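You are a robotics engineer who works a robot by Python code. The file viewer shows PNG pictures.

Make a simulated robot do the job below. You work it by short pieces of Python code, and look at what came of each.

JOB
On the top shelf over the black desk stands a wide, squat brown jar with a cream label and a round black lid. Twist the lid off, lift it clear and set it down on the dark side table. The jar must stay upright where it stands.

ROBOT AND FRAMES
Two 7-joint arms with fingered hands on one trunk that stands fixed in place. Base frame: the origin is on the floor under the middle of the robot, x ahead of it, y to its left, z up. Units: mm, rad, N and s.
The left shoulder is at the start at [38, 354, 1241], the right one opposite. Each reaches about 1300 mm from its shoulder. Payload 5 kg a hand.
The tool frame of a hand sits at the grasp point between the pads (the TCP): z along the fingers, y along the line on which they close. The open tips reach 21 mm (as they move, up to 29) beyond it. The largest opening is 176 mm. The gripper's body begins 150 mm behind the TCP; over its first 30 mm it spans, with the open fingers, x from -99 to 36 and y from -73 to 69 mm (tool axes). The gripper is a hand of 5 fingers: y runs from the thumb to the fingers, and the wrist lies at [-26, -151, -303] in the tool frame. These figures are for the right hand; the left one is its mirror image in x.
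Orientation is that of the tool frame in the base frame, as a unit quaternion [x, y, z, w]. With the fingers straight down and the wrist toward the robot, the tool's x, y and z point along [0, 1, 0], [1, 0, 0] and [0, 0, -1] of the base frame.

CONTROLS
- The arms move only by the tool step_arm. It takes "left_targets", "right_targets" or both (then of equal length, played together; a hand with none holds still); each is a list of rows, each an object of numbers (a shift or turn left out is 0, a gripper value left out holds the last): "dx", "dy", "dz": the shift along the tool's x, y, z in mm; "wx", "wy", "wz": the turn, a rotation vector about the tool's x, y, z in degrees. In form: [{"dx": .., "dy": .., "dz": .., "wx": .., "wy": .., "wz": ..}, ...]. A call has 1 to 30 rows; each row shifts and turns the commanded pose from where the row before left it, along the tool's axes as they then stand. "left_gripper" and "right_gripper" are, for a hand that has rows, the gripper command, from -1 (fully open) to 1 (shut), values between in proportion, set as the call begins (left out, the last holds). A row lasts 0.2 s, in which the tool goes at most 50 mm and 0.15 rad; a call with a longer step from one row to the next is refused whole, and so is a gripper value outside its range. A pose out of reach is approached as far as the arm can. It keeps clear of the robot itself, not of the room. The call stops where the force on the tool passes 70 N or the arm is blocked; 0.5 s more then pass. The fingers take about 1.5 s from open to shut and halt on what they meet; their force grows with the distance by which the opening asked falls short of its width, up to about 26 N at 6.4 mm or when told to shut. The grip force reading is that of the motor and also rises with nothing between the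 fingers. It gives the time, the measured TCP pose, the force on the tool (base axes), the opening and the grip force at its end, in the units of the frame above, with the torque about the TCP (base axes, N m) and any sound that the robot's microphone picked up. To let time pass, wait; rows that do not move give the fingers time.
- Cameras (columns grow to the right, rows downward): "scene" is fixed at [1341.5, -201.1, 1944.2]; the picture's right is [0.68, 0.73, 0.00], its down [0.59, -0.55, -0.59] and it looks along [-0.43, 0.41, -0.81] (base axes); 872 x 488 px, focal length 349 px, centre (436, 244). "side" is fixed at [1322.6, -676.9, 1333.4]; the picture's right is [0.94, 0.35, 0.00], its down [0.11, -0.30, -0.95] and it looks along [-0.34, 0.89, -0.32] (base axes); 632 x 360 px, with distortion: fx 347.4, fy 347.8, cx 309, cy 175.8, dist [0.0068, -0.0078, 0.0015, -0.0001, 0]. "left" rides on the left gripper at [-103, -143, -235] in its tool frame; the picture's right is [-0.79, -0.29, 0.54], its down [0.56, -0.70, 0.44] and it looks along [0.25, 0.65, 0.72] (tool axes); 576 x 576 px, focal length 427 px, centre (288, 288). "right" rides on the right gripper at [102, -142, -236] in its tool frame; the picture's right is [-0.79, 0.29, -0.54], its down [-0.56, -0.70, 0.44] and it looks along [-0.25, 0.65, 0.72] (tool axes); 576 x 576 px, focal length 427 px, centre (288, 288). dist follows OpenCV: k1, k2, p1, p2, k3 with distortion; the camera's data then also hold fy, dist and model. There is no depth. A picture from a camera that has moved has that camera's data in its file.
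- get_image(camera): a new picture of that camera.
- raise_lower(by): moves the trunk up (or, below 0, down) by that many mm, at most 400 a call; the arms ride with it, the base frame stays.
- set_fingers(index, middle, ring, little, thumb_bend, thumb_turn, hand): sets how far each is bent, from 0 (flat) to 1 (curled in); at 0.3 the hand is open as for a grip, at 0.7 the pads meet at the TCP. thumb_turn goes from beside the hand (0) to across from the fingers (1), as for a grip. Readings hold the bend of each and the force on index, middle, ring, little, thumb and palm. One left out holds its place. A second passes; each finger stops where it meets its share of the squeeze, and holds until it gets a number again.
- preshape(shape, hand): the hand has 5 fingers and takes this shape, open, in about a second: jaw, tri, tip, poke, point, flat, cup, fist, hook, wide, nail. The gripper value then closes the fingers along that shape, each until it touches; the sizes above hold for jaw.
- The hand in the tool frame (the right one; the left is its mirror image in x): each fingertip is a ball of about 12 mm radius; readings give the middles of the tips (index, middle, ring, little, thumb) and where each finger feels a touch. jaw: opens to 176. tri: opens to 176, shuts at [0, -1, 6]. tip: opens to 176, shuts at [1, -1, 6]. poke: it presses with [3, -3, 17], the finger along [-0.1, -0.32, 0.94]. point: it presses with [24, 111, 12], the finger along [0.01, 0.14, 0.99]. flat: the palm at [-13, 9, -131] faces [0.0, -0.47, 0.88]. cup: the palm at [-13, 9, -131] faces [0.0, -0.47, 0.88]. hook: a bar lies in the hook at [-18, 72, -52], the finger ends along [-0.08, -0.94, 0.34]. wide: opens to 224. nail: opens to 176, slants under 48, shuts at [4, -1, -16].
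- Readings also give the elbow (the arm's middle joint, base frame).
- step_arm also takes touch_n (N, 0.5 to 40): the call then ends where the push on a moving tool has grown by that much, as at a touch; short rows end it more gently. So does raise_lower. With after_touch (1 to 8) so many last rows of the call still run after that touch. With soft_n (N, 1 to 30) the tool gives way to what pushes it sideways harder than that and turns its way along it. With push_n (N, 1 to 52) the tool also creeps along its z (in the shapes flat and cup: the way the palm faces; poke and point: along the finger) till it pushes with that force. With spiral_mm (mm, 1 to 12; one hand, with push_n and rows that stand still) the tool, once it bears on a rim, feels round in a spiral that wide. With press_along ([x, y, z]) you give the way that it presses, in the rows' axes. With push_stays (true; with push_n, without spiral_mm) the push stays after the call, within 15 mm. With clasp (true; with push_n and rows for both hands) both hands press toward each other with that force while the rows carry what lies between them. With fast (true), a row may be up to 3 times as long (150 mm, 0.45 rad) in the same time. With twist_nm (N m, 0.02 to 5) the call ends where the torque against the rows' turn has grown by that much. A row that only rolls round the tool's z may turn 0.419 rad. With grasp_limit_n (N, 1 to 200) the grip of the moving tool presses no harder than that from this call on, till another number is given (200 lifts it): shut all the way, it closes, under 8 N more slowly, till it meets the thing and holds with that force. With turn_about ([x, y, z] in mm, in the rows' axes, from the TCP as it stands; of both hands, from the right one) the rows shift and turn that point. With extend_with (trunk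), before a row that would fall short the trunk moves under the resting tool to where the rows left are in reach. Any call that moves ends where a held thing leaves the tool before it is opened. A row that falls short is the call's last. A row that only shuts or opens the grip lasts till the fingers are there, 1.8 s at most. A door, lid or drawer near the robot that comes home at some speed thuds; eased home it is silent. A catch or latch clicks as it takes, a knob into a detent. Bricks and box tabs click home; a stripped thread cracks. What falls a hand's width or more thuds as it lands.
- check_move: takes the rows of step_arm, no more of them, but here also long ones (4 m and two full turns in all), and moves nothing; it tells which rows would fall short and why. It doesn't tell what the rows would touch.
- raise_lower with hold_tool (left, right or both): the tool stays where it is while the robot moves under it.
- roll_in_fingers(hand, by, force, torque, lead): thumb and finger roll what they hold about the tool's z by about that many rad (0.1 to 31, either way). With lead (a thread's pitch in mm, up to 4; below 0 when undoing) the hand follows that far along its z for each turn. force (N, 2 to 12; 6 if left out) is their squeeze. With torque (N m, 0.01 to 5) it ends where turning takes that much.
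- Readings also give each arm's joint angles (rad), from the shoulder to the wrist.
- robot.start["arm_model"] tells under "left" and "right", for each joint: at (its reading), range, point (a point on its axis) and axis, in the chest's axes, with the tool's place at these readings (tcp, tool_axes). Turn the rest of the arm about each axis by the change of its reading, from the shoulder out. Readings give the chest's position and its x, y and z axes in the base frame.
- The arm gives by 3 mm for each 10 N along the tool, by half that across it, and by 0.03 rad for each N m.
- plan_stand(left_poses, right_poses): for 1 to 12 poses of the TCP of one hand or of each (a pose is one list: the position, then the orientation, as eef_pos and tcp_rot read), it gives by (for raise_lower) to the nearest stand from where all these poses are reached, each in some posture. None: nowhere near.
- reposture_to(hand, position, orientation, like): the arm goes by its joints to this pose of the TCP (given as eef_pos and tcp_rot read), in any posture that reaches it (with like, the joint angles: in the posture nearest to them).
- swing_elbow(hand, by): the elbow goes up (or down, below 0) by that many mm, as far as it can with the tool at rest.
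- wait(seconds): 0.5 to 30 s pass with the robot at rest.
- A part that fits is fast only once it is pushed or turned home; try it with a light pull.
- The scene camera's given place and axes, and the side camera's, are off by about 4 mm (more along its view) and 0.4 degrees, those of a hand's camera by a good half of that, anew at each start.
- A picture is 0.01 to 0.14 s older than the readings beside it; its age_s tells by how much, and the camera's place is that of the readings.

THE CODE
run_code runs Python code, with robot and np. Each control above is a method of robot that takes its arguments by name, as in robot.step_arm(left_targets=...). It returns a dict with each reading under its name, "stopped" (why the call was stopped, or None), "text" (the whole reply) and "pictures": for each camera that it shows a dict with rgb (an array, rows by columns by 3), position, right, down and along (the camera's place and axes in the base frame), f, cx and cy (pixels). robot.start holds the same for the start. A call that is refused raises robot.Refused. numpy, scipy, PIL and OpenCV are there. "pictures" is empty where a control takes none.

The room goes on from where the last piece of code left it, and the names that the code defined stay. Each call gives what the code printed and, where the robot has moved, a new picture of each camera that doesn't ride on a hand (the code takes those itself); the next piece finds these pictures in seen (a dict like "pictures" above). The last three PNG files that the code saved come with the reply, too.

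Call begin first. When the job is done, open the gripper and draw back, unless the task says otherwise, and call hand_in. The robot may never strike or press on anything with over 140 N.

Request:
begin()

```text
The code runs in /workdir/runs/start0.
time_s: 0.0
left_eef_pos: [539.2, 722.3, 1357.6]
left_tcp_rot: [0.707, 0.707, 0.001, 0.0]
left_force: [1.2, 0.1, -0.4]
left_torque: [0.0, 0.04, 0.02]
left_finger_gap: 175.5
left_grip_force: 0.1
left_shape: jaw
left_bend: [0.3, 0.3, 0.3, 0.3, 0.3, 0.97]
left_finger forces: [0.1, 0.0, 0.0, 0.1, 0.0, 0.0]
left_fingertips: [[-10.5, 100.4, 5.4], [19.2, 100.1, 7.3], [47.7, 101.5, -0.3], [74.5, 97.4, -31.7], [0.9, -101.3, 4.4]]
left_joint angles: [0.38, 1.758, 0.475, 1.773, 1.765, -1.651, 0.286]
left_elbow: [35.3, 840.7, 1355.8]
right_eef_pos: [812.3, 25.8, 1329.6]
right_tcp_rot: [0.707, 0.707, -0.001, 0.002]
right_force: [0.1, 0.7, 0.3]
right_torque: [0.01, 0.01, -0.01]
right_finger_gap: 175.5
right_grip_force: 0.0
right_shape: jaw
right_bend: [0.3, 0.3, 0.3, 0.3, 0.3, 0.97]
right_finger forces: [0.0, 0.0, 0.1, 0.0, 0.0, 0.1]
right_fingertips: [[11.1, 99.9, 5.7], [-19.5, 100.1, 7.1], [-48.4, 101.2, 0.4], [-75.3, 97.8, -32.9], [0.2, -101.6, 4.4]]
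right_joint angles: [2.096, 0.161, -1.367, 1.318, -1.812, 1.682, -2.019]
right_elbow: [484.4, -401.0, 1467.6]
trunk travel left (down, up): [-400.0, 401.0]
chest position: [35.7, 0.1, 1241.5]
chest axes: [[0.9964, 0.0003, -0.0845], [-0.0003, 1.0, -0.0002], [0.0845, 0.0002, 0.9964]]
at 0 s; pictures: scene, side
```

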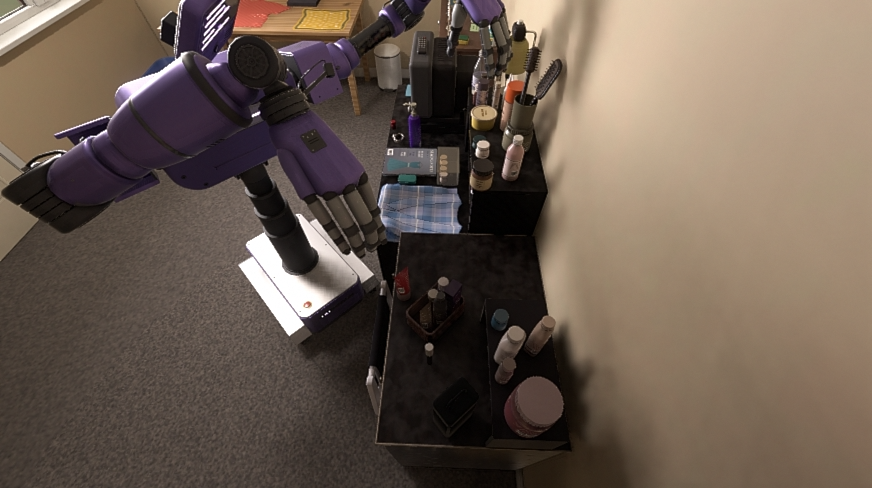

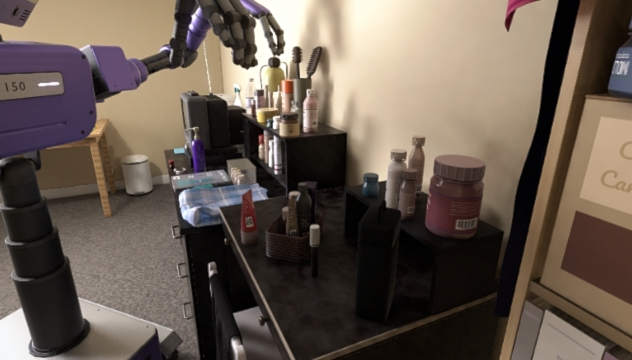

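```python
from PIL import Image
import cv2
print(robot.start.keys())
P=robot.start['pictures']
for k,v in P.items(): print(k,{a:b for a,b in v.items() if a!='rgb'})
def crop(img,box,s,name):
    im=Image.fromarray(img).crop(box); im=im.resize((im.width*s,im.height*s),Image.LANCZOS); im.save(name)
crop(P['scene']['rgb'],(370,20,590,260),4,'a.png')
l=robot.get_image(camera='left'); r=robot.get_image(camera='right')
print(l.keys())
L=l['pictures']['left'];R=r['pictures']['right']
Image.fromarray(np.hstack([L['rgb'],R['rgb']])).save('b.png')
crop(P['side']['rgb'],(160,30,380,250),4,'c.png')
print(robot.start['arm_model'])
```

```text
dict_keys(['stopped', 'text', 'time_s', 'left_eef_pos', 'left_tcp_rot', 'left_force', 'left_torque', 'left_finger_gap', 'left_grip_force', 'left_shape', 'left_bend', 'left_finger forces', 'left_fingertips', 'left_joint angles', 'left_elbow', 'right_eef_pos', 'right_tcp_rot', 'right_force', 'right_torque', 'right_finger_gap', 'right_grip_force', 'right_shape', 'right_bend', 'right_finger forces', 'right_fingertips', 'right_joint angles', 'right_elbow', 'trunk travel left (down, up)', 'chest position', 'chest axes', 'pictures', 'arm_model'])
scene {'position': array([1341.5, -201.1, 1944.2]), 'right': array([0.6845, 0.7291, 0.    ]), 'down': array([ 0.5875, -0.5516, -0.5921]), 'along': array([-0.4317,  0.4053, -0.8059]), 'f': 349.0, 'cx': 436.0, 'cy': 244.0, 'age_s': 0.03}
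right {'position': array([ 670.4,  130.5, 1565.3]), 'right': array([ 0.2876, -0.7902,  0.5412]), 'down': array([-0.7025, -0.558 , -0.4417]), 'along': array([ 0.6511, -0.2532, -0.7156]), 'f': 427.0, 'cx': 288.0, 'cy': 288.0, 'age_s': 0.029}
left {'position': array([ 396.7,  618.5, 1592.2]), 'right': array([-0.2852, -0.791 , -0.5413]), 'down': array([-0.7048,  0.5558, -0.4409]), 'along': array([ 0.6497,  0.2558, -0.7159]), 'f': 427.0, 'cx': 288.0, 'cy': 288.0, 'age_s': 0.056}
side {'position': array([1322.6, -676.9, 1333.4]), 'right': array([0.9351, 0.3544, 0.    ]), 'down': array([ 0.1143, -0.3014, -0.9466]), 'along': array([-0.3355,  0.8852, -0.3223]), 'f': 347.4, 'cx': 309.0, 'cy': 175.8, 'fy': 347.8, 'dist': array([ 0.0068, -0.0078,  0.0015, -0.0001,  0.    ]), 'model': 'radial', 'age_s': 0.036}
dict_keys(['stopped', 'text', 'taken', 'pictures'])
{'left': {'at': [0.37996, 1.75755, 0.47543, 1.7736, 1.76505, -1.65108, 0.28571], 'range': [[-1.15192, 2.96706], [-0.40143, 2.56563], [-2.56563, 2.56563], [0.03491, 2.51327], [-2.86234, 2.86234], [-2.00713, 2.00713], [-3.00197, 3.00197]], 'point': [[2.1, 268.2, -0.5], [2.1, 353.9, -0.5], [-8.5, 501.1, 25.2], [-9.6, 841.3, 112.9], [88.3, 834.6, 228.9], [291.7, 746.4, 450.4], [329.0, 746.5, 409.9]], 'axis': [[0.0, -1.0, -0.0002], [0.9233, -0.0001, 0.3841], [0.0713, -0.9826, -0.1716], [0.7582, 0.1652, -0.6307], [-0.6492, 0.2813, -0.7067], [-0.2059, -0.9594, -0.1927], [-0.6778, -0.0022, 0.7353]], 'slides': [False, False, False, False, False, False, False], 'tcp': [471.7, 720.9, 164.1], 'tool_axes': [[-0.0014, 1.0, 0.0017], [0.9951, 0.0012, 0.0988], [0.0988, 0.0018, -0.9951]]}, 'right': {'at': [2.09544, 0.16057, -1.36572, 1.31807, -1.81165, 1.6832, -2.01917], 'range': [[-1.15192, 2.96706], [-0.40143, 2.56563], [-2.56563, 2.56563], [0.03491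, 2.51327], [-2.86234, 2.86234], [-2.00713, 2.00713], [-3.00197, 3.00197]], 'point': [[2.2, -268.6, -0.6], [2.2, -354.3, -0.6], [129.0, -378.3, 75.2], [426.2, -398.6, 261.7], [491.5, -281.1, 332.5], [566.9, -0.4, 449.6], [604.2, -0.5, 409.1]], 'axis': [[0.0, -1.0, -0.0002], [0.5133, 0.0002, -0.8582], [0.8472, -0.1599, 0.5067], [-0.5305, -0.2011, 0.8235], [0.2406, 0.8958, 0.3738], [-0.6629, 0.4329, -0.6109], [0.6776, -0.0004, -0.7355]], 'slides': [False, False, False, False, False, False, False], 'tcp': [746.7, 25.6, 163.2], 'tool_axes': [[-0.0002, 1.0, -0.0007], [0.9951, 0.0003, 0.0985], [0.0985, -0.0007, -0.9951]]}}
at 0 s; pictures: a.png, b.png, c.png
```

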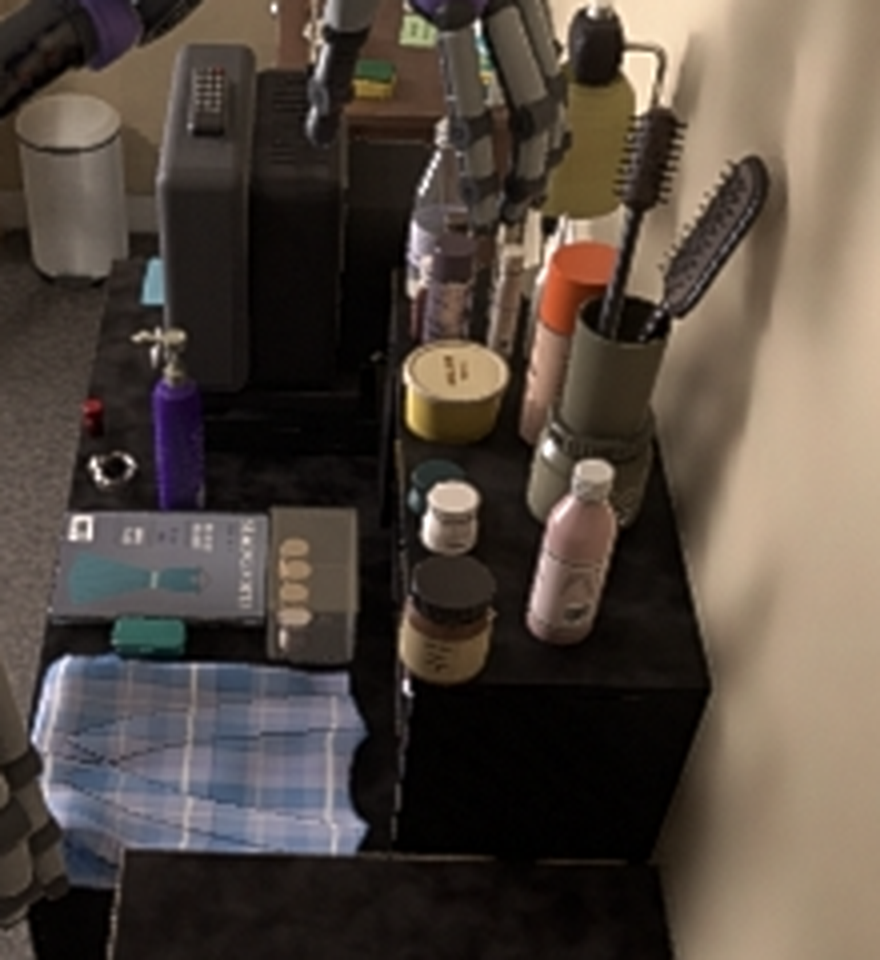

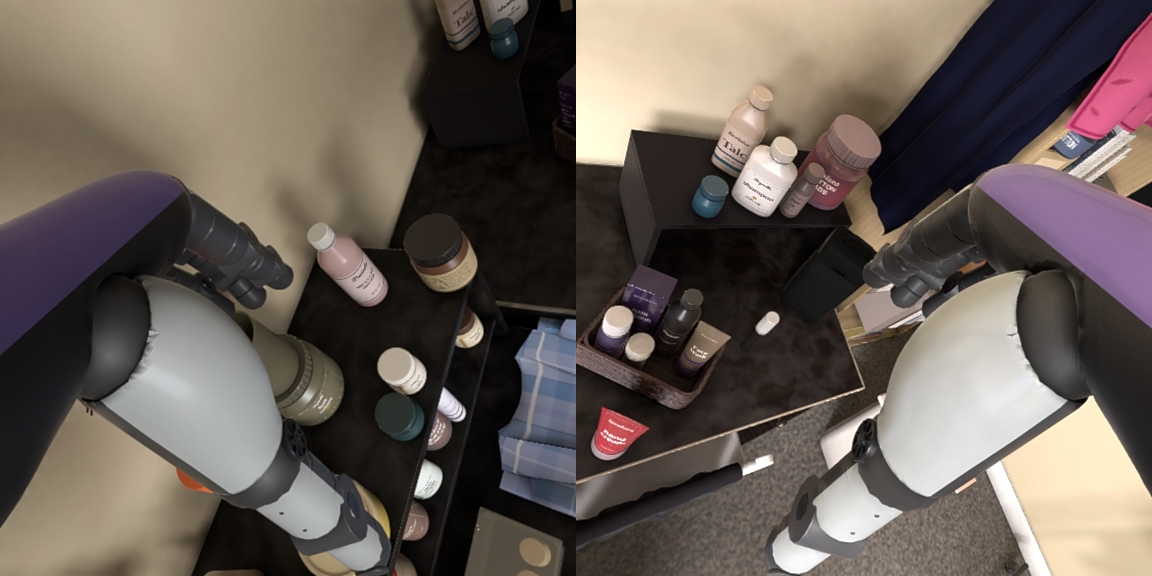

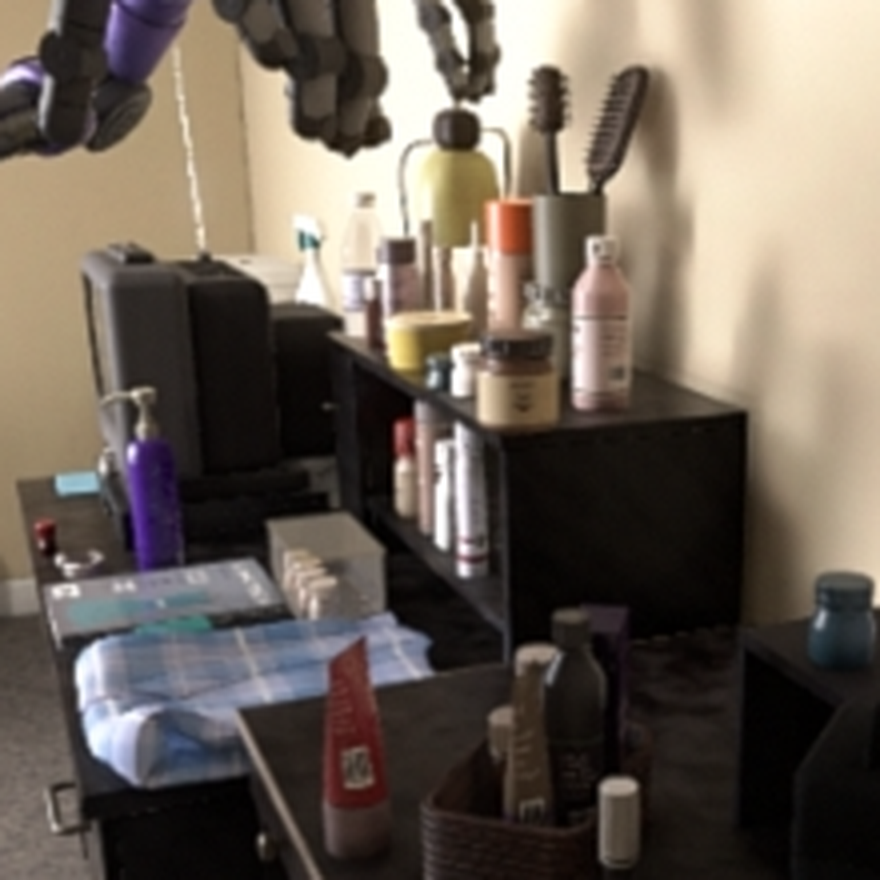

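```python
from scipy.spatial.transform import Rotation as Rot
np.set_printoptions(precision=3,suppress=True,linewidth=160)
def ray(c,u,v):
    x=(u-c['cx'])/c['f']; y=(v-c['cy'])/c.get('fy',c['f'])
    if 'dist' in c:
        K=np.array([[c['f'],0,c['cx']],[0,c['fy'],c['cy']],[0,0,1]])
        x,y=cv2.undistortPoints(np.array([[[u,v]]],float),K,np.array(c['dist']))[0,0]
    d=np.array(c['along'])+x*np.array(c['right'])+y*np.array(c['down'])
    return np.array(c['position']),d/np.linalg.norm(d)
def tri(*obs):
    A=np.zeros((3,3));b=np.zeros(3);rs=[ray(*o) for o in obs]
    for p,d in rs:
        M=np.eye(3)-np.outer(d,d);A+=M;b+=M@p
    x=np.linalg.solve(A,b)
    return x,[round(float(np.linalg.norm(np.cross(x-p,d))),1) for p,d in rs]
def onz(c,u,v,z):
    p,d=ray(c,u,v);return p+d*(z-p[2])/d[2]
def proj(c,X):
    X=np.atleast_2d(X)-np.array(c['position'])
    z=X@c['along'];x=X@c['right']/z;y=X@c['down']/z
    if 'dist' in c:
        k1,k2,p1,p2,k3=c['dist'];r2=x*x+y*y;f=1+k1*r2+k2*r2*r2
        x,y=x*f+2*p1*x*y+p2*(r2+2*x*x),y*f+p1*(r2+2*y*y)+2*p2*x*y
    return np.stack([c['cx']+c['f']*x,c['cy']+c.get('fy',c['f'])*y],1)
S=P['scene'];D=P['side'];L0=L;R0=R
def sc(u,v):return (S,370+u/4-.5,20+v/4-.5)
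def sd(u,v):return (D,160+u/4-.5,30+v/4-.5)
print('lid top',tri(sc(453,582),sd(516,336),(L,432,238)))
print('pink top',tri(sc(594,470),sd(602,238),(L,319,233)))
print('white top',tri(sc(453,495),sd(470,346),(L,396,363)))
print('teal top',tri(sc(438,475),(L,397,413)))
print('shelf corner wall',tri(sc(708,688),sd(746,412)))
print('shelf corner front',tri(sc(402,684),sd(503,440)))
print('table corner',tri(sc(124,850),sd(238,710)))
print('brush',tri(sc(755,160),sd(640,68)),tri(sc(665,112),sd(548,66)))
print('cup',tri(sc(622,320),sd(570,196)))
print('yellow',tri(sc(457,370),sd(430,318)))
print('orange',tri(sc(585,260),sd(512,201)))
crop(L['rgb'],(280,180,520,460),4,'a.png')
crop(S['rgb'],(360,210,590,470),4,'b.png')
crop(D['rgb'],(260,90,330,150),12,'c.png')
```

```text
lid top (array([ 757.842,  575.392, 1119.083]), [4.1, 6.9, 4.6])
pink top (array([ 804.599,  689.148, 1204.127]), [4.1, 8.3, 5.6])
white top (array([ 647.629,  701.396, 1085.064]), [4.8, 5.5, 3.3])
teal top (array([ 598.095,  736.158, 1057.701]), [0.1, 0.1])
shelf corner wall (array([ 960.437,  706.769, 1039.244]), [1.8, 1.8])
shelf corner front (array([ 769.802,  510.813, 1037.127]), [5.1, 5.1])
table corner (array([593.501, 303.794, 812.99 ]), [2.8, 2.8])
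brush (array([ 774.936,  884.494, 1381.555]), [5.9, 5.9]) (array([ 666.113,  897.249, 1382.869]), [1.6, 1.6])
cup (array([ 719.432,  821.068, 1244.756]), [1.8, 1.8])
yellow (array([ 529.317,  836.615, 1097.984]), [2.1, 2.1])
orange (array([ 617.73 ,  894.558, 1232.469]), [0.6, 0.6])
at 0 s; pictures: a.png, b.png, c.png
```

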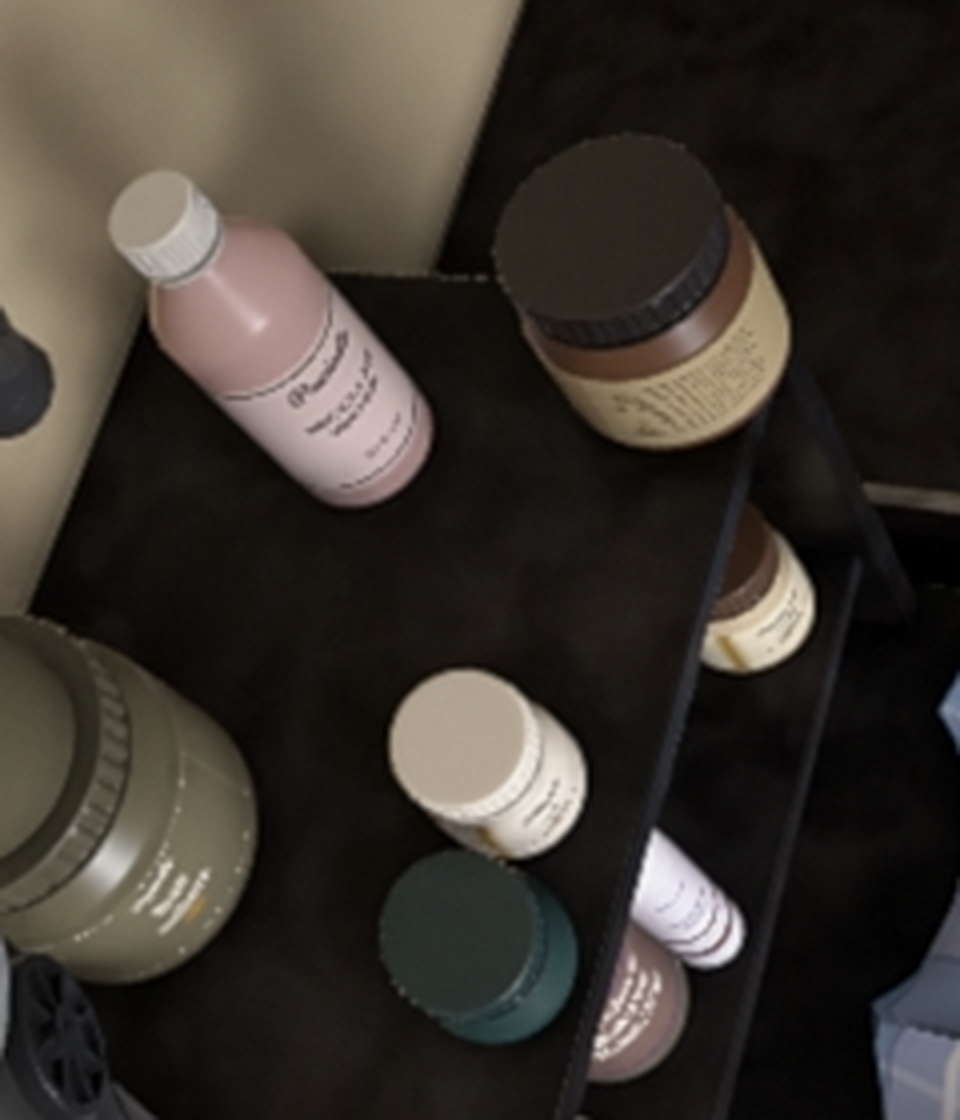

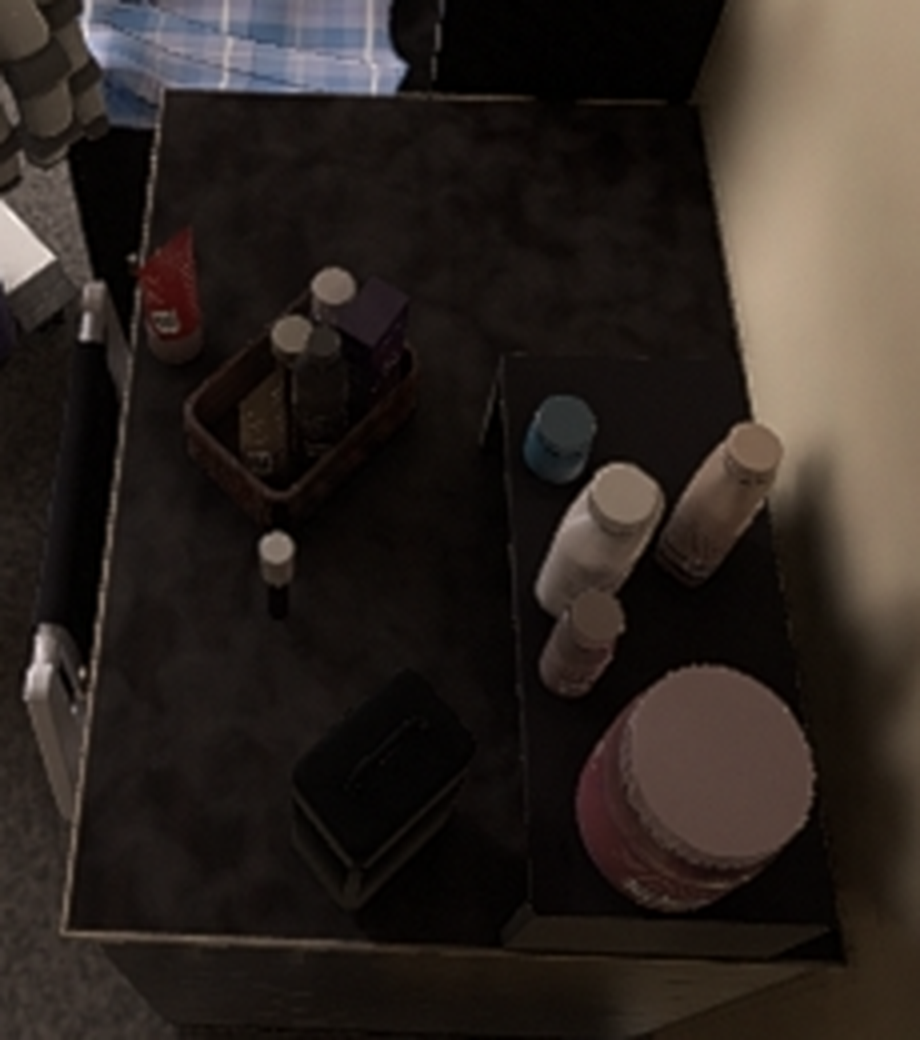

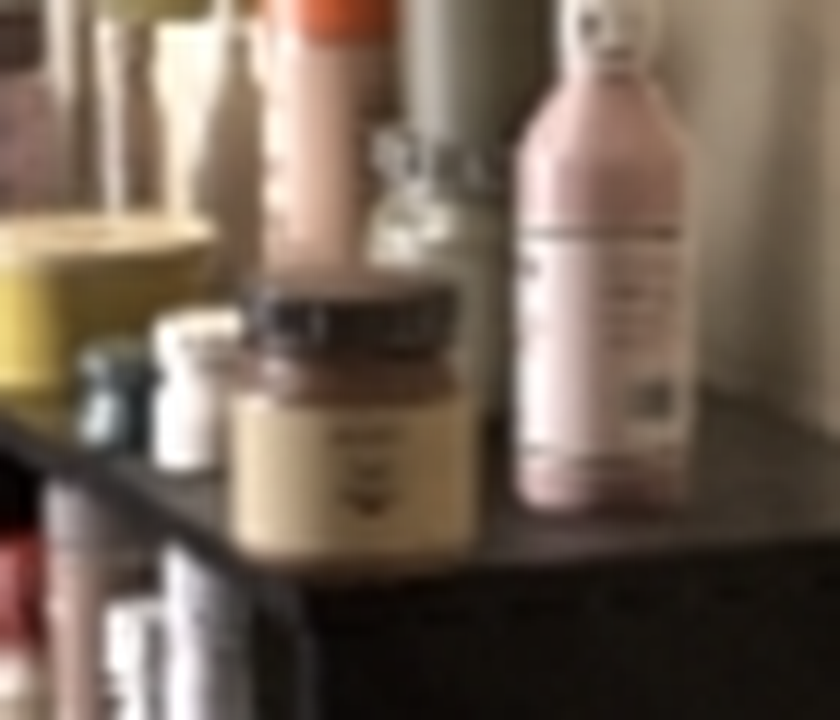

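```python
last=robot.start
def upd(r):
    global last
    last=r
    return r
def pose(h,r=None):
    r=r or last
    return np.array(r[h+'_eef_pos'],float),Rot.from_quat(r[h+'_tcp_rot'])
def rows_between(p0,R0,p1,R1,step=30,ang=0.1,n=None):
    rv=(R0.inv()*R1).as_rotvec()
    n=n or max(1,int(np.ceil(max(np.linalg.norm(p1-p0)/step,np.linalg.norm(rv)/ang))))
    rows=[];Rc=R0
    for i in range(n):
        d=Rc.inv().apply((p1-p0)/n);w=np.degrees(rv/n)
        rows.append(dict(dx=float(d[0]),dy=float(d[1]),dz=float(d[2]),wx=float(w[0]),wy=float(w[1]),wz=float(w[2])))
        Rc=Rc*Rot.from_rotvec(rv/n)
    return rows
def show(h,r=None):
    r=r or last
    p,Rr=pose(h,r)
    print(h,'pos',p,'y',Rr.apply([0,1,0]),'z',Rr.apply([0,0,1]),'F',r[h+'_force'],'T',r[h+'_torque'],'gap',r[h+'_finger_gap'],'ff',r[h+'_finger forces'],'stop',r['stopped'])
def goto(h,p1,R1=None,step=30,ang=0.1,**kw):
    p0,R0=pose(h);R1=R0 if R1 is None else R1
    rows=rows_between(p0,R0,np.array(p1,float),R1,step,ang)
    for i in range(0,len(rows),30):
        r=upd(robot.step_arm(**{h+'_targets':rows[i:i+30]},**kw))
        if r['stopped']: break
    show(h);return r
def chk(h,p1,R1=None,step=40,ang=0.14):
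    p0,R0=pose(h);R1=R0 if R1 is None else R1
    rows=rows_between(p0,R0,np.array(p1,float),R1,step,ang)
    if len(rows)>30: rows=rows_between(p0,R0,np.array(p1,float),R1,n=30)
    return robot.check_move(**{h+'_targets':rows})['text']
def down(yaw):
    a=np.radians(yaw);y=np.array([np.cos(a),np.sin(a),0]);z=np.array([0,0,-1.]);return Rot.from_matrix(np.stack([np.cross(y,z),y,z],1))
def pic(c): return robot.get_image(camera=c)['pictures'][c]
print(chk('left',[560,600,1350],down(0)))
r=goto('left',[560,600,1350],down(0))
print(r['text'])
L1=pic('left')
r=goto('left',[600,620,1300],down(-30))
L2=pic('left')
Image.fromarray(np.hstack([L1['rgb'],L2['rgb']])).save('a.png')
```

```text
every row is in reach
left fingertips at the last pose, as now bent (base frame): [[658.0, 588.0, 1344.0], [658.0, 618.0, 1343.0], [659.0, 647.0, 1350.0], [656.0, 674.0, 1382.0], [457.0, 599.0, 1345.0]]
left pos [ 557.6  597.1 1350.5] y [ 1.    -0.     0.001] z [ 0.001  0.001 -1.   ] F [0.6, -0.6, 0.2] T [0.07, -0.01, 0.02] gap 175.5 ff [0.0, 0.0, 0.0, 0.0, 0.0, 0.1] stop None
time_s: 2.3
left_eef_pos: [557.6, 597.1, 1350.5]
left_tcp_rot: [0.707, 0.707, 0.001, 0.0]
left_force: [0.6, -0.6, 0.2]
left_torque: [0.07, -0.01, 0.02]
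left_finger_gap: 175.5
left_grip_force: 0.0
left_shape: jaw
left_bend: [0.3, 0.3, 0.3, 0.3, 0.3, 0.97]
left_finger forces: [0.0, 0.0, 0.0, 0.0, 0.0, 0.1]
left_fingertips: [[-10.5, 100.4, 5.4], [19.2, 100.1, 7.3], [47.7, 101.5, -0.3], [74.5, 97.4, -31.7], [0.9, -101.3, 4.4]]
left_joint angles: [0.267, 1.92, 0.499, 1.936, 1.864, -1.473, 0.513]
left_elbow: [33.5, 818.3, 1432.3]
right_eef_pos: [812.8, 25.3, 1330.4]
right_tcp_rot: [0.707, 0.707, -0.001, 0.002]
right_force: [-0.2, 0.1, -0.2]
right_torque: [0.02, -0.05, 0.01]
right_finger_gap: 175.5
right_grip_force: 0.1
right_shape: jaw
right_bend: [0.3, 0.3, 0.3, 0.3, 0.3, 0.97]
right_finger forces: [0.0, 0.0, 0.0, 0.0, 0.0, 0.1]
right_fingertips: [[11.1, 99.9, 5.7], [-19.5, 100.1, 7.1], [-48.4, 101.2, 0.4], [-75.3, 97.8, -32.9], [0.2, -101.6, 4.4]]
right_joint angles: [2.096, 0.161, -1.367, 1.319, -1.812, 1.684, -2.019]
right_elbow: [483.3, -398.5, 1466.9]
left joints allow a turn about the tool's z of: [2.094, -1.92]
trunk travel left (down, up): [-400.0, 401.0]
chest position: [35.5, -0.1, 1241.5]
chest axes: [[0.9964, 0.0003, -0.0843], [-0.0003, 1.0, 0.0], [0.0843, 0.0, 0.9964]]
left pos [ 601.1  621.4 1298.8] y [ 0.867 -0.498  0.003] z [ 0.003 -0.001 -1.   ] F [0.1, 0.3, -0.4] T [0.02, -0.01, -0.03] gap 175.5 ff [0.0, 0.0, 0.1, 0.0, 0.0, 0.0] stop None
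at 5 s; pictures: scene, side, a.png
```

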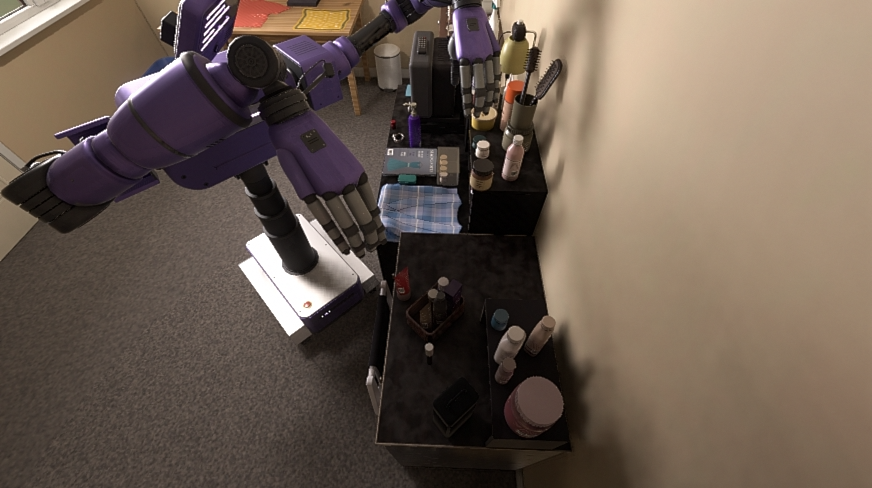

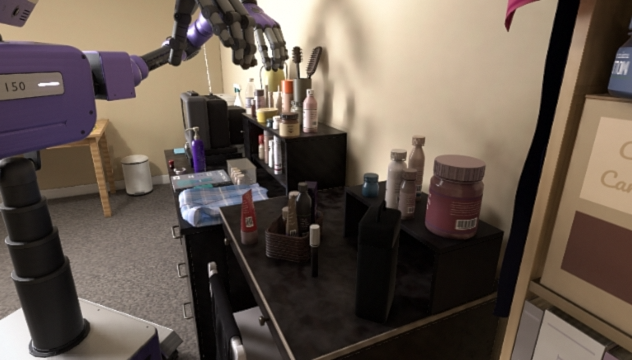

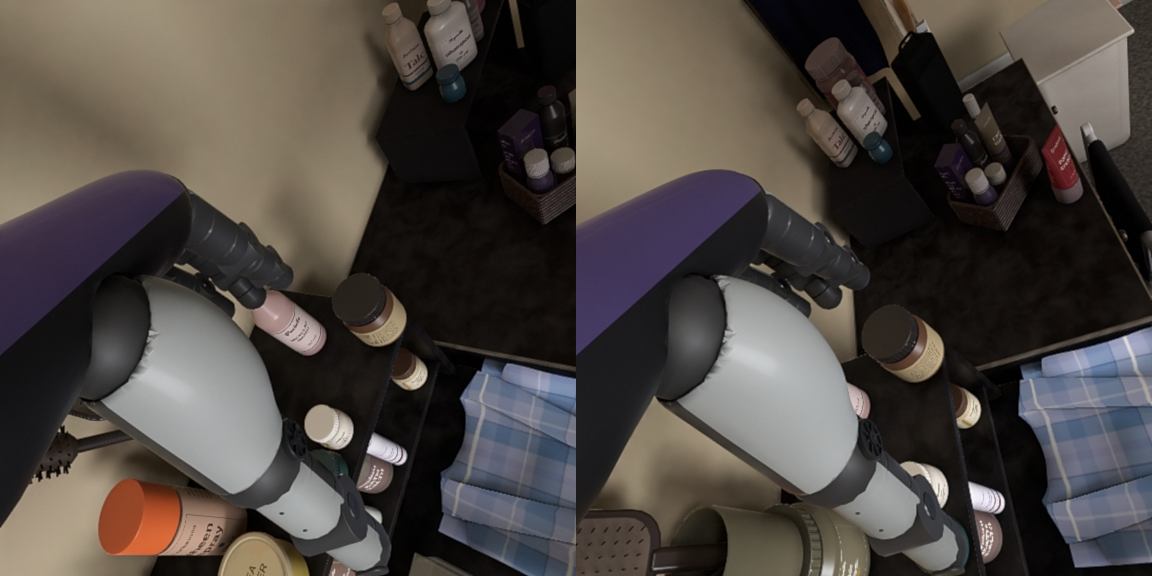

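```python
for sh in ['tri','tip']:
    r=upd(robot.preshape(shape=sh,hand='right'))
    print(sh,r['right_bend'],r['right_fingertips'],r['right_finger_gap'])
    for g in [0,0.3]:
        r=upd(robot.step_arm(right_targets=[{}],right_gripper=g))
        print(' g',g,r['right_bend'],r['right_fingertips'],r['right_finger_gap'])
    r=upd(robot.step_arm(right_targets=[{}],right_gripper=-1))
def gam(img,g=0.6): return (255*(img/255.)**g).astype(np.uint8)
crop(gam(L0['rgb']),(390,200,490,300),8,'a.png')
crop(gam(L1['rgb']),(320,260,420,360),8,'b.png')
crop(gam(L2['rgb']),(275,295,375,395),8,'c.png')
```

```text
tri [0.31, 0.3, 0.94, 0.93, 0.31, 0.97] [[15.5, 98.3, 5.8], [-15.6, 100.5, 7.3], [-43.6, -12.3, -92.7], [-64.1, -14.8, -99.9], [0.2, -101.6, 4.4]] 174.1
 g 0 [0.5, 0.5, 0.95, 0.96, 0.5, 1.0] [[14.8, 56.7, 7.1], [-15.7, 57.4, 7.7], [-42.6, -12.7, -97.7], [-64.8, -14.2, -107.8], [-0.2, -58.0, 5.1]] 87.9
 g 0.3 [0.56, 0.56, 0.95, 0.96, 0.57, 1.0] [[15.6, 43.3, 6.7], [-15.6, 43.0, 6.1], [-43.4, -12.5, -97.3], [-64.3, -13.4, -108.4], [0.4, -43.9, 6.7]] 58.9
tip [0.31, 0.9, 0.95, 0.96, 0.32, 0.97] [[1.4, 99.3, 4.7], [-15.4, -6.6, -72.7], [-43.4, -12.5, -97.3], [-64.3, -13.4, -108.4], [-0.3, -101.4, 3.9]] 162.8
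 g 0 [0.5, 0.93, 0.95, 0.96, 0.5, 1.0] [[0.2, 55.9, 7.5], [-14.9, -5.4, -82.2], [-43.4, -12.5, -97.3], [-63.8, -12.9, -107.7], [-0.1, -59.3, 4.8]] 88.4
 g 0.3 [0.56, 0.93, 0.95, 0.96, 0.57, 1.0] [[1.1, 42.0, 7.7], [-15.9, -7.2, -82.5], [-43.4, -12.5, -97.3], [-63.8, -12.9, -107.7], [0.5, -43.6, 5.2]] 58.5
at 24 s; pictures: scene, side, a.png, b.png, c.png
```

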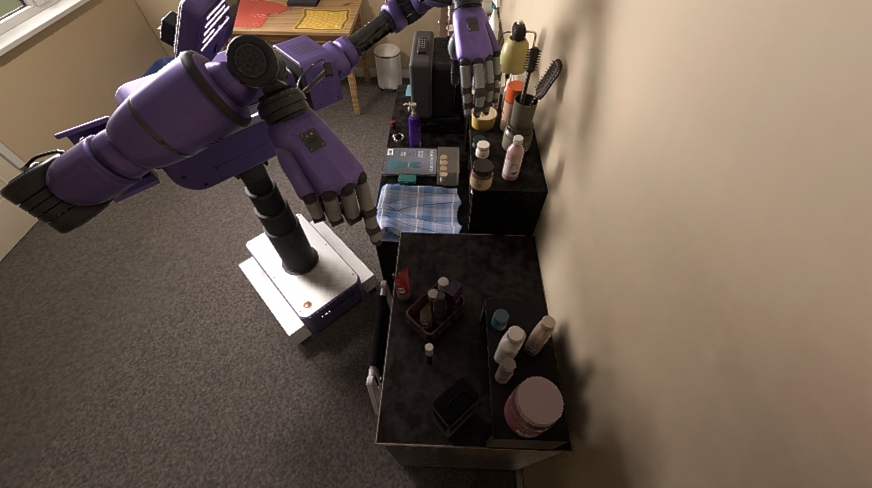

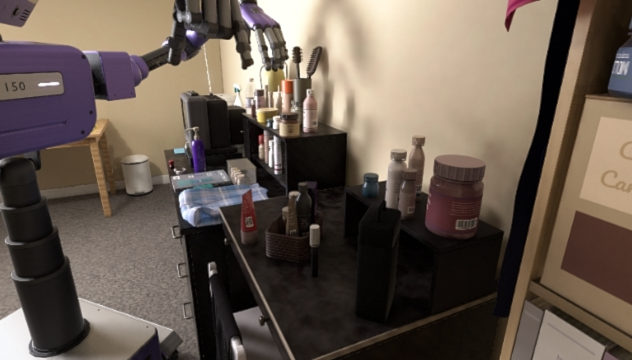

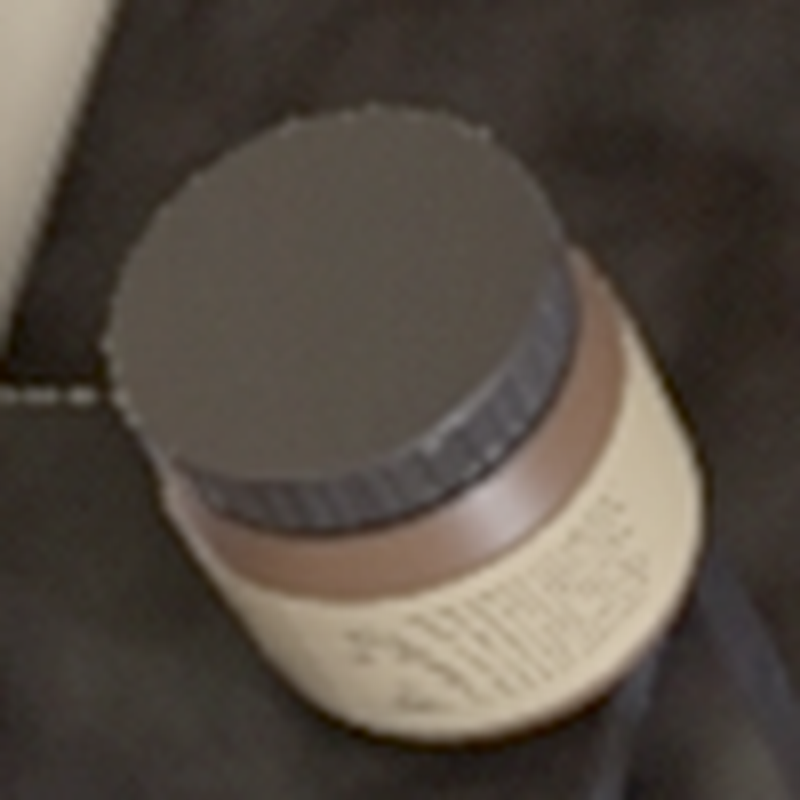

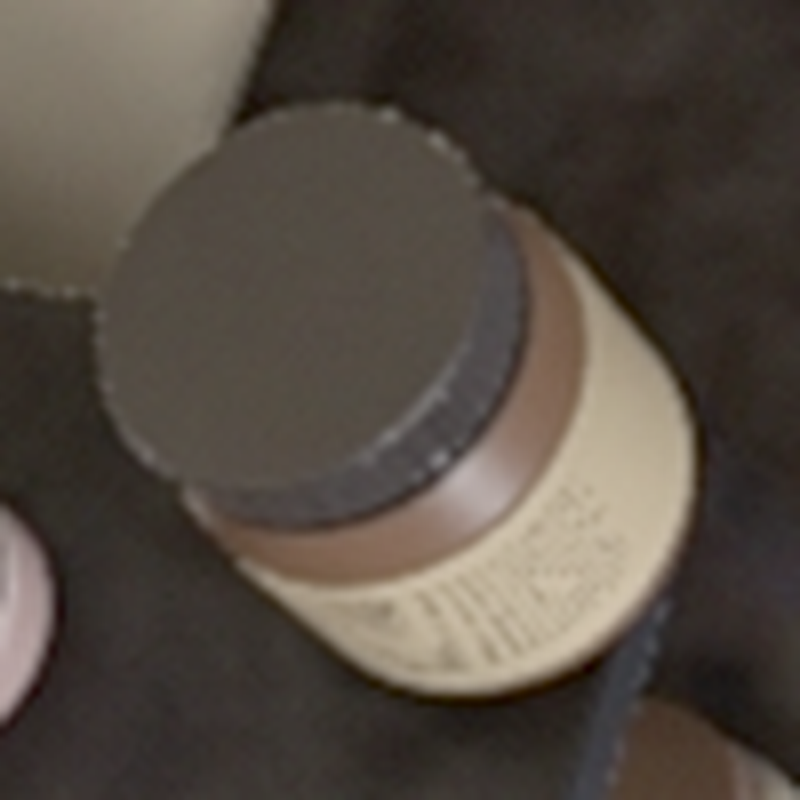

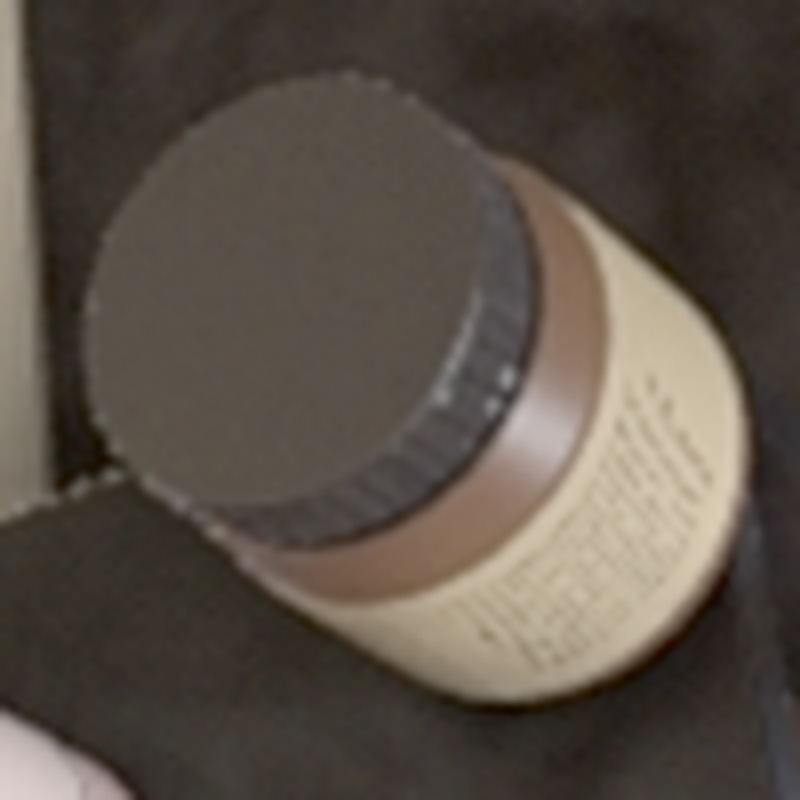

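```python
from scipy.optimize import least_squares
def cp(o,pts,s=8): return [(o[0]+u/s-.5,o[1]+v/s-.5) for u,v in pts]
obs={'top':[(L0,cp((390,200),[(375,106),(295,122),(200,180),(135,265),(108,345),(130,418),(200,467),(300,478),(435,432),(520,350),(555,260),(535,190),(485,133)])),
 (L1,cp((320,260),[(340,103),(240,130),(125,245),(98,330),(115,420),(170,478),(260,488),(390,432),(460,340),(483,250),(465,165),(400,115)])),
 (L2,cp((275,295),[(345,75),(260,88),(180,135),(110,230),(85,330),(105,435),(170,495),(260,505),(370,460),(440,390),(478,290),(478,190),(415,100)]))],
 'lidbot':[(L0,cp((390,200),[(230,520),(320,537),(420,515),(510,455),(565,375),(580,310)])),
 (L1,cp((320,260),[(230,520),(310,530),(400,500),(480,425),(525,330),(528,270)])),
 (L2,cp((275,295),[(240,538),(310,550),(400,520),(480,450),(530,360),(540,280)]))],
 'labtop':[(L0,cp((390,200),[(260,590),(350,602),(450,578),(550,510),(610,430),(626,360)])),
 (L1,cp((320,260),[(270,575),(350,587),(450,555),(530,485),(578,400),(588,330)])),
 (L2,cp((275,295),[(290,592),(360,604),(460,570),(545,500),(598,400),(608,310)]))],
 'labbot':[(L0,cp((390,200),[(360,725),(450,738),(550,710),(640,645),(690,570),(702,500)])),
 (L1,cp((320,260),[(400,685),(480,693),(570,660),(650,590),(690,500),(694,440)])),
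 (L2,cp((275,295),[(450,695),(520,702),(610,665),(700,580),(742,490),(746,420)]))]}
def fit(obs):
    def res(p):
        cx,cy,zt,zb,zlt,zlb,rl,rb=p;out=[]
        for k,z,rr in [('top',zt,rl),('lidbot',zb,rl),('labtop',zlt,rb),('labbot',zlb,rb)]:
            for c,pts in obs[k]:
                for u,v in pts:
                    X=onz(c,u,v,z);out.append(np.hypot(X[0]-cx,X[1]-cy)-rr)
        return out
    s=least_squares(res,[758,575,1119,1103,1088,1040,36,41]);return s.x,np.std(s.fun)
print(fit(obs))
AM=robot.start['arm_model']
def chest(r=None):
    r=r or last
    return np.array(r['chest position']),np.array(r['chest axes']).T
def fk(h,q,r=None):
    m=AM[h];T=np.eye(4);pts=[]
    for i in range(7):
        a=np.array(m['axis'][i]);a/=np.linalg.norm(a);p=np.array(m['point'][i])
        pts.append(T[:3,:3]@p+T[:3,3])
        Ri=Rot.from_rotvec(a*(q[i]-m['at'][i])).as_matrix();Ti=np.eye(4);Ti[:3,:3]=Ri;Ti[:3,3]=p-Ri@p;T=T@Ti
    c,C=chest(r)
    tcp=T[:3,:3]@np.array(m['tcp'])+T[:3,3];Rm=T[:3,:3]@np.array(m['tool_axes']).T
    return c+C@tcp,Rot.from_matrix(C@Rm),np.array(pts)@C.T+c
for h in ['left','right']:
    p,Rr,pts=fk(h,last[h+'_joint angles']);print(p,pose(h)[0],(Rr.inv()*pose(h)[1]).magnitude());print(pts)
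def ik(h,p,Rt,q0,w=1.0):
    rg=np.array(AM[h]['range'])
    def res(q):
        a,b,_=fk(h,q);return np.r_[a-p,300*(b.inv()*Rt).as_rotvec(),w*(q-q0)]
    s=least_squares(res,np.clip(q0,rg[:,0]+.06,rg[:,1]-.06),bounds=(rg[:,0]+.05,rg[:,1]-.05));return s.x,np.linalg.norm(s.fun[:6])
def side(phi,pitch):
    a=np.radians(phi);t=np.radians(pitch)
    z=np.array([np.cos(a)*np.cos(t),np.sin(a)*np.cos(t),-np.sin(t)]);y=np.array([np.sin(a),-np.cos(a),0])
    return Rot.from_matrix(np.stack([np.cross(y,z),y,z],1))
for phi in [46,60,75,90]:
    for pitch in [0,20,35]:
        Rt=side(phi,pitch);pp=np.array([758,575,1066.])
        q,e=ik('right',pp,Rt,np.array(last['right_joint angles']))
        ps=robot.plan_stand(right_poses=[list(pp)+list(Rt.as_quat())])
        print(phi,pitch,q,round(e,1),fk('right',q)[2][3],ps['text'][:100])
```

```text
(array([ 763.233,  576.449, 1111.117, 1092.82 , 1078.502, 1025.306,   36.46 ,   41.252]), np.float64(0.8798110094415814))
[ 582.413  620.855 1307.047] [ 601.4  621.2 1298.9] 0.012780653540509538
[[  37.65   268.3   1240.798]
 [  37.645  354.    1240.79 ]
 [  37.73   498.766 1279.304]
 [  69.006  831.449 1387.802]
 [ 198.108  818.61  1466.869]
 [ 459.853  719.146 1607.593]
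 [ 489.265  702.553 1564.108]]
[ 791.724   24.93  1342.762] [ 811.4   25.6 1330.6] 0.013563382017199943
[[  37.741 -268.5   1240.743]
 [  37.741 -354.2   1240.752]
 [ 170.285 -378.404 1305.904]
 [ 481.705 -399.192 1467.459]
 [ 552.349 -281.569 1532.702]
 [ 636.562   -0.716 1643.242]
 [ 670.334   -0.871 1599.76 ]]
46 0 [ 1.735 -0.351 -1.844  1.351 -2.812  1.208  0.199] 143.3 [ 493.136 -149.102 1273.698] by: None
46 20 [ 1.614 -0.351 -1.692  1.305 -2.812  1.243 -0.141] 113.9 [ 493.551 -148.064 1223.98 ] by: None
46 35 [ 1.554 -0.351 -1.571  1.286 -2.761  1.297 -0.398] 122.2 [ 492.036 -147.811 1201.299] by: None
60 0 [ 1.76  -0.351 -1.877  1.311 -2.812  1.032  0.193] 109.7 [ 492.428 -149.428 1283.915] by: None
60 20 [ 1.623 -0.351 -1.71   1.259 -2.812  1.076 -0.205] 67.9 [ 493.704 -148.149 1227.441] by: None
60 35 [ 1.56  -0.351 -1.571  1.242 -2.739  1.151 -0.523] 78.7 [ 492.236 -147.811 1203.673] by: None
75 0 [ 1.764 -0.351 -1.896  1.23  -2.812  0.793  0.145] 90.3 [ 492.411 -149.633 1285.046] by: -200.0
75 20 [ 1.623 -0.351 -1.731  1.182 -2.812  0.846 -0.283] 24.2 [ 493.735 -148.256 1226.857] by: -100.0
75 35 [ 1.575 -0.351 -1.571  1.169 -2.656  0.956 -0.698] 38.1 [ 492.747 -147.812 1210.582] by: None
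90 0 [ 0.99  -0.351 -1.033  1.036 -2.812  0.252 -1.278] 34.0 [ 413.441 -152.674  978.491] by: -300.0
90 20 [ 1.481 -0.311 -1.578  1.09  -2.812  0.558 -0.618] 0.5 [ 495.709 -166.365 1166.452] by: -100.0
90 35 [ 1.594 -0.351 -1.57   1.051 -2.443  0.709 -0.998] 10.1 [ 493.241 -147.813 1219.291] by: 0.0
at 29 s; pictures: scene, side
```

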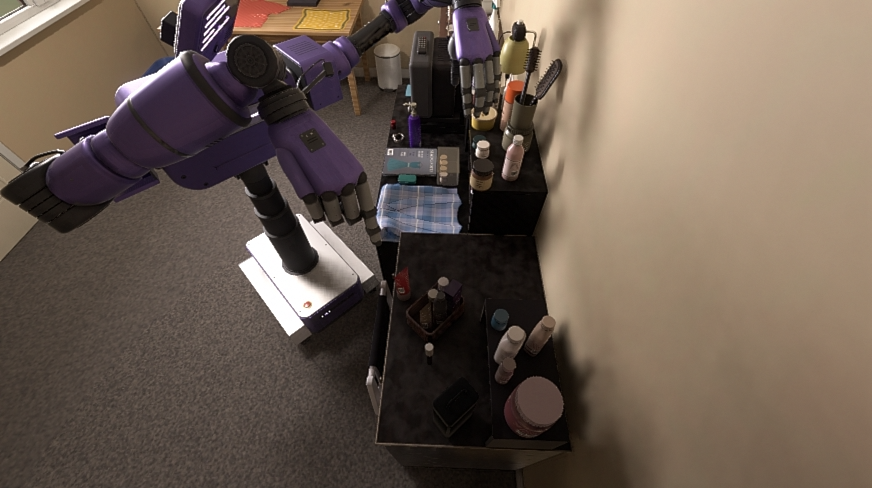

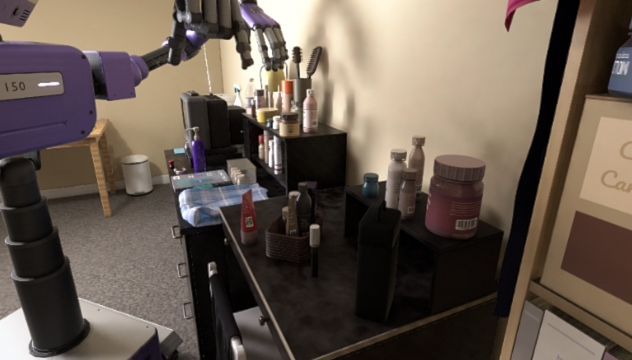

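```python
OFF={}
_fk=fk
for h in ['left','right']:
    p,Rr,_=_fk(h,last[h+'_joint angles']);p1,R1=pose(h);OFF[h]=(Rr.inv().apply(p1-p),Rr.inv()*R1);print(OFF[h][0])
def fk(h,q,r=None):
    p,Rr,pts=_fk(h,q,r);return p+Rr.apply(OFF[h][0]),Rr*OFF[h][1],pts
for phi in [90,100,110,120,135]:
    for pitch in [0,10,20,30]:
        Rt=side(phi,pitch);pp=np.array([762,576,1057.])
        q,e=ik('right',pp,Rt,np.array(last['right_joint angles']))
        ps=robot.plan_stand(right_poses=[list(pp)+list(Rt.as_quat())])
        print(phi,pitch,q,round(e,1),fk('right',q)[2][3],ps['text'][:100])
for yaw in [-120,-90,-60,-30,0,30,60,90]:
        Rt=down(yaw);pp=np.array([762,576,1100.])
        q,e=ik('left',pp,Rt,np.array(last['left_joint angles']))
        ps=robot.plan_stand(left_poses=[list(pp)+list(Rt.as_quat())])
        print(yaw,q,round(e,1),fk('left',q)[2][3],fk('left',q)[2][5],ps['text'][:100])
```

```text
[ 9.708 16.163  8.456]
[ 0.692 19.494 12.449]
90 0 [ 0.897 -0.351 -0.967  1.102 -2.812  0.274 -1.396] 34.0 [ 389.034 -153.907  945.758] by: -300.0
90 10 [ 0.997 -0.351 -1.01   1.129 -2.812  0.487 -1.369] 28.8 [ 415.723 -153.093  981.465] by: -200.0
90 20 [ 1.577 -0.29  -1.702  1.165 -2.812  0.583 -0.435] 6.9 [ 504.366 -176.458 1206.034] by: -200.0
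90 30 [ 1.338 -0.347 -1.305  1.134 -2.727  0.813 -1.113] 0.0 [ 477.125 -151.055 1113.42 ] by: -100.0
100 0 [ 0.959 -0.351 -1.01   1.021 -2.455  0.2   -1.668] 0.0 [ 405.585 -153.087  967.276] by: -300.0
100 10 [ 1.007 -0.351 -0.99   1.077 -2.556  0.416 -1.64 ] 0.0 [ 418.726 -153.462  985.607] by: -200.0
100 20 [ 1.171 -0.318 -1.132  1.09  -2.554  0.548 -1.493] 0.0 [ 458.413 -166.517 1044.916] by: -200.0
100 30 [ 1.345 -0.321 -1.265  1.061 -2.444  0.657 -1.453] 0.0 [ 483.462 -163.496 1116.238] by: -100.0
110 0 [ 1.442 -0.298 -1.785  0.838 -2.001 -0.262 -1.191] 0.0 [ 493.599 -173.213 1140.87 ] by: -300.0
110 10 [ 1.169 -0.319 -1.119  0.904 -1.692  0.334 -2.283] 0.0 [ 457.865 -166.121 1044.121] by: -300.0
110 20 [ 1.293 -0.304 -1.226  0.929 -1.884  0.42  -2.02 ] 0.0 [ 480.032 -171.815 1093.599] by: -200.0
110 30 [ 1.398 -0.325 -1.281  0.915 -1.956  0.544 -1.935] 0.0 [ 488.533 -161.508 1139.784] by: -100.0
120 0 [ 1.171 -0.351 -1.09   0.727 -0.944  0.458 -2.952] 21.2 [ 453.278 -151.717 1048.732] by: -300.0
120 10 [ 1.315 -0.351 -1.277  0.67  -0.832  0.459 -2.952] 7.1 [ 473.715 -149.285 1104.825] by: -300.0
120 20 [ 1.492 -0.351 -1.552  0.665 -0.667  0.427 -2.9  ] 2.1 [ 488.79  -147.814 1173.689] by: None
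120 30 [ 1.565 -0.351 -1.567  0.714 -1.008  0.459 -2.607] 6.0 [ 492.435 -147.812 1206.203] by: None
135 0 [ 1.241 -0.351 -1.097  0.643 -0.882  0.672 -2.952] 68.2 [ 465.599 -151.613 1078.158] by: None
135 10 [ 1.329 -0.351 -1.192  0.626 -0.901  0.672 -2.952] 59.5 [ 476.788 -150.259 1113.53 ] by: None
135 20 [ 1.427 -0.351 -1.321  0.621 -0.882  0.662 -2.952] 52.9 [ 485.635 -148.877 1152.597] by: None
135 30 [ 1.532 -0.351 -1.478  0.633 -0.83   0.638 -2.952] 49.4 [ 491.468 -147.958 1194.566] by: None
-120 [-1.081  2.397  1.011  0.796  2.56  -1.916 -2.01 ] 0.0 [ 400.168  669.339 1381.074] [ 859.149  716.427 1409.44 ] by: 0.0
-90 [-0.915  2.198  0.908  1.119  2.596 -1.524 -1.525] 0.0 [ 313.877  741.12  1396.933] [ 775.941  746.201 1409.44 ] by: 0.0
-60 [-0.69   2.047  0.755  1.439  2.439 -1.137 -0.975] 0.0 [ 230.131  786.114 1404.427] [ 688.99   730.375 1409.447] by: 0.0
-30 [-0.451  2.001  0.559  1.709  2.065 -0.871 -0.223] 0.0 [ 177.137  799.668 1420.997] [ 621.605  673.189 1409.46 ] by: 0.0
0 [-0.376  2.063  0.5    1.882  1.592 -0.894  0.676] 0.0 [ 175.351  785.543 1453.768] [ 591.844  589.959 1409.476] by: 0.0
30 [-0.454  2.212  0.56   1.916  1.41  -1.14   1.372] 0.0 [ 222.049  742.298 1497.245] [ 607.678  502.99  1409.479] by: 0.0
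60 [-0.502  2.479  0.489  1.801  1.581 -1.3    1.849] 0.0 [ 283.805  647.5   1562.984] [ 664.871  435.594 1409.474] by: 0.0
90 [-0.725  2.516  0.71   1.568  1.668 -1.682  2.195] 0.0 [ 355.931  627.123 1513.996] [ 748.087  405.834 1409.466] by: 0.0
at 41 s; pictures: scene, side
```

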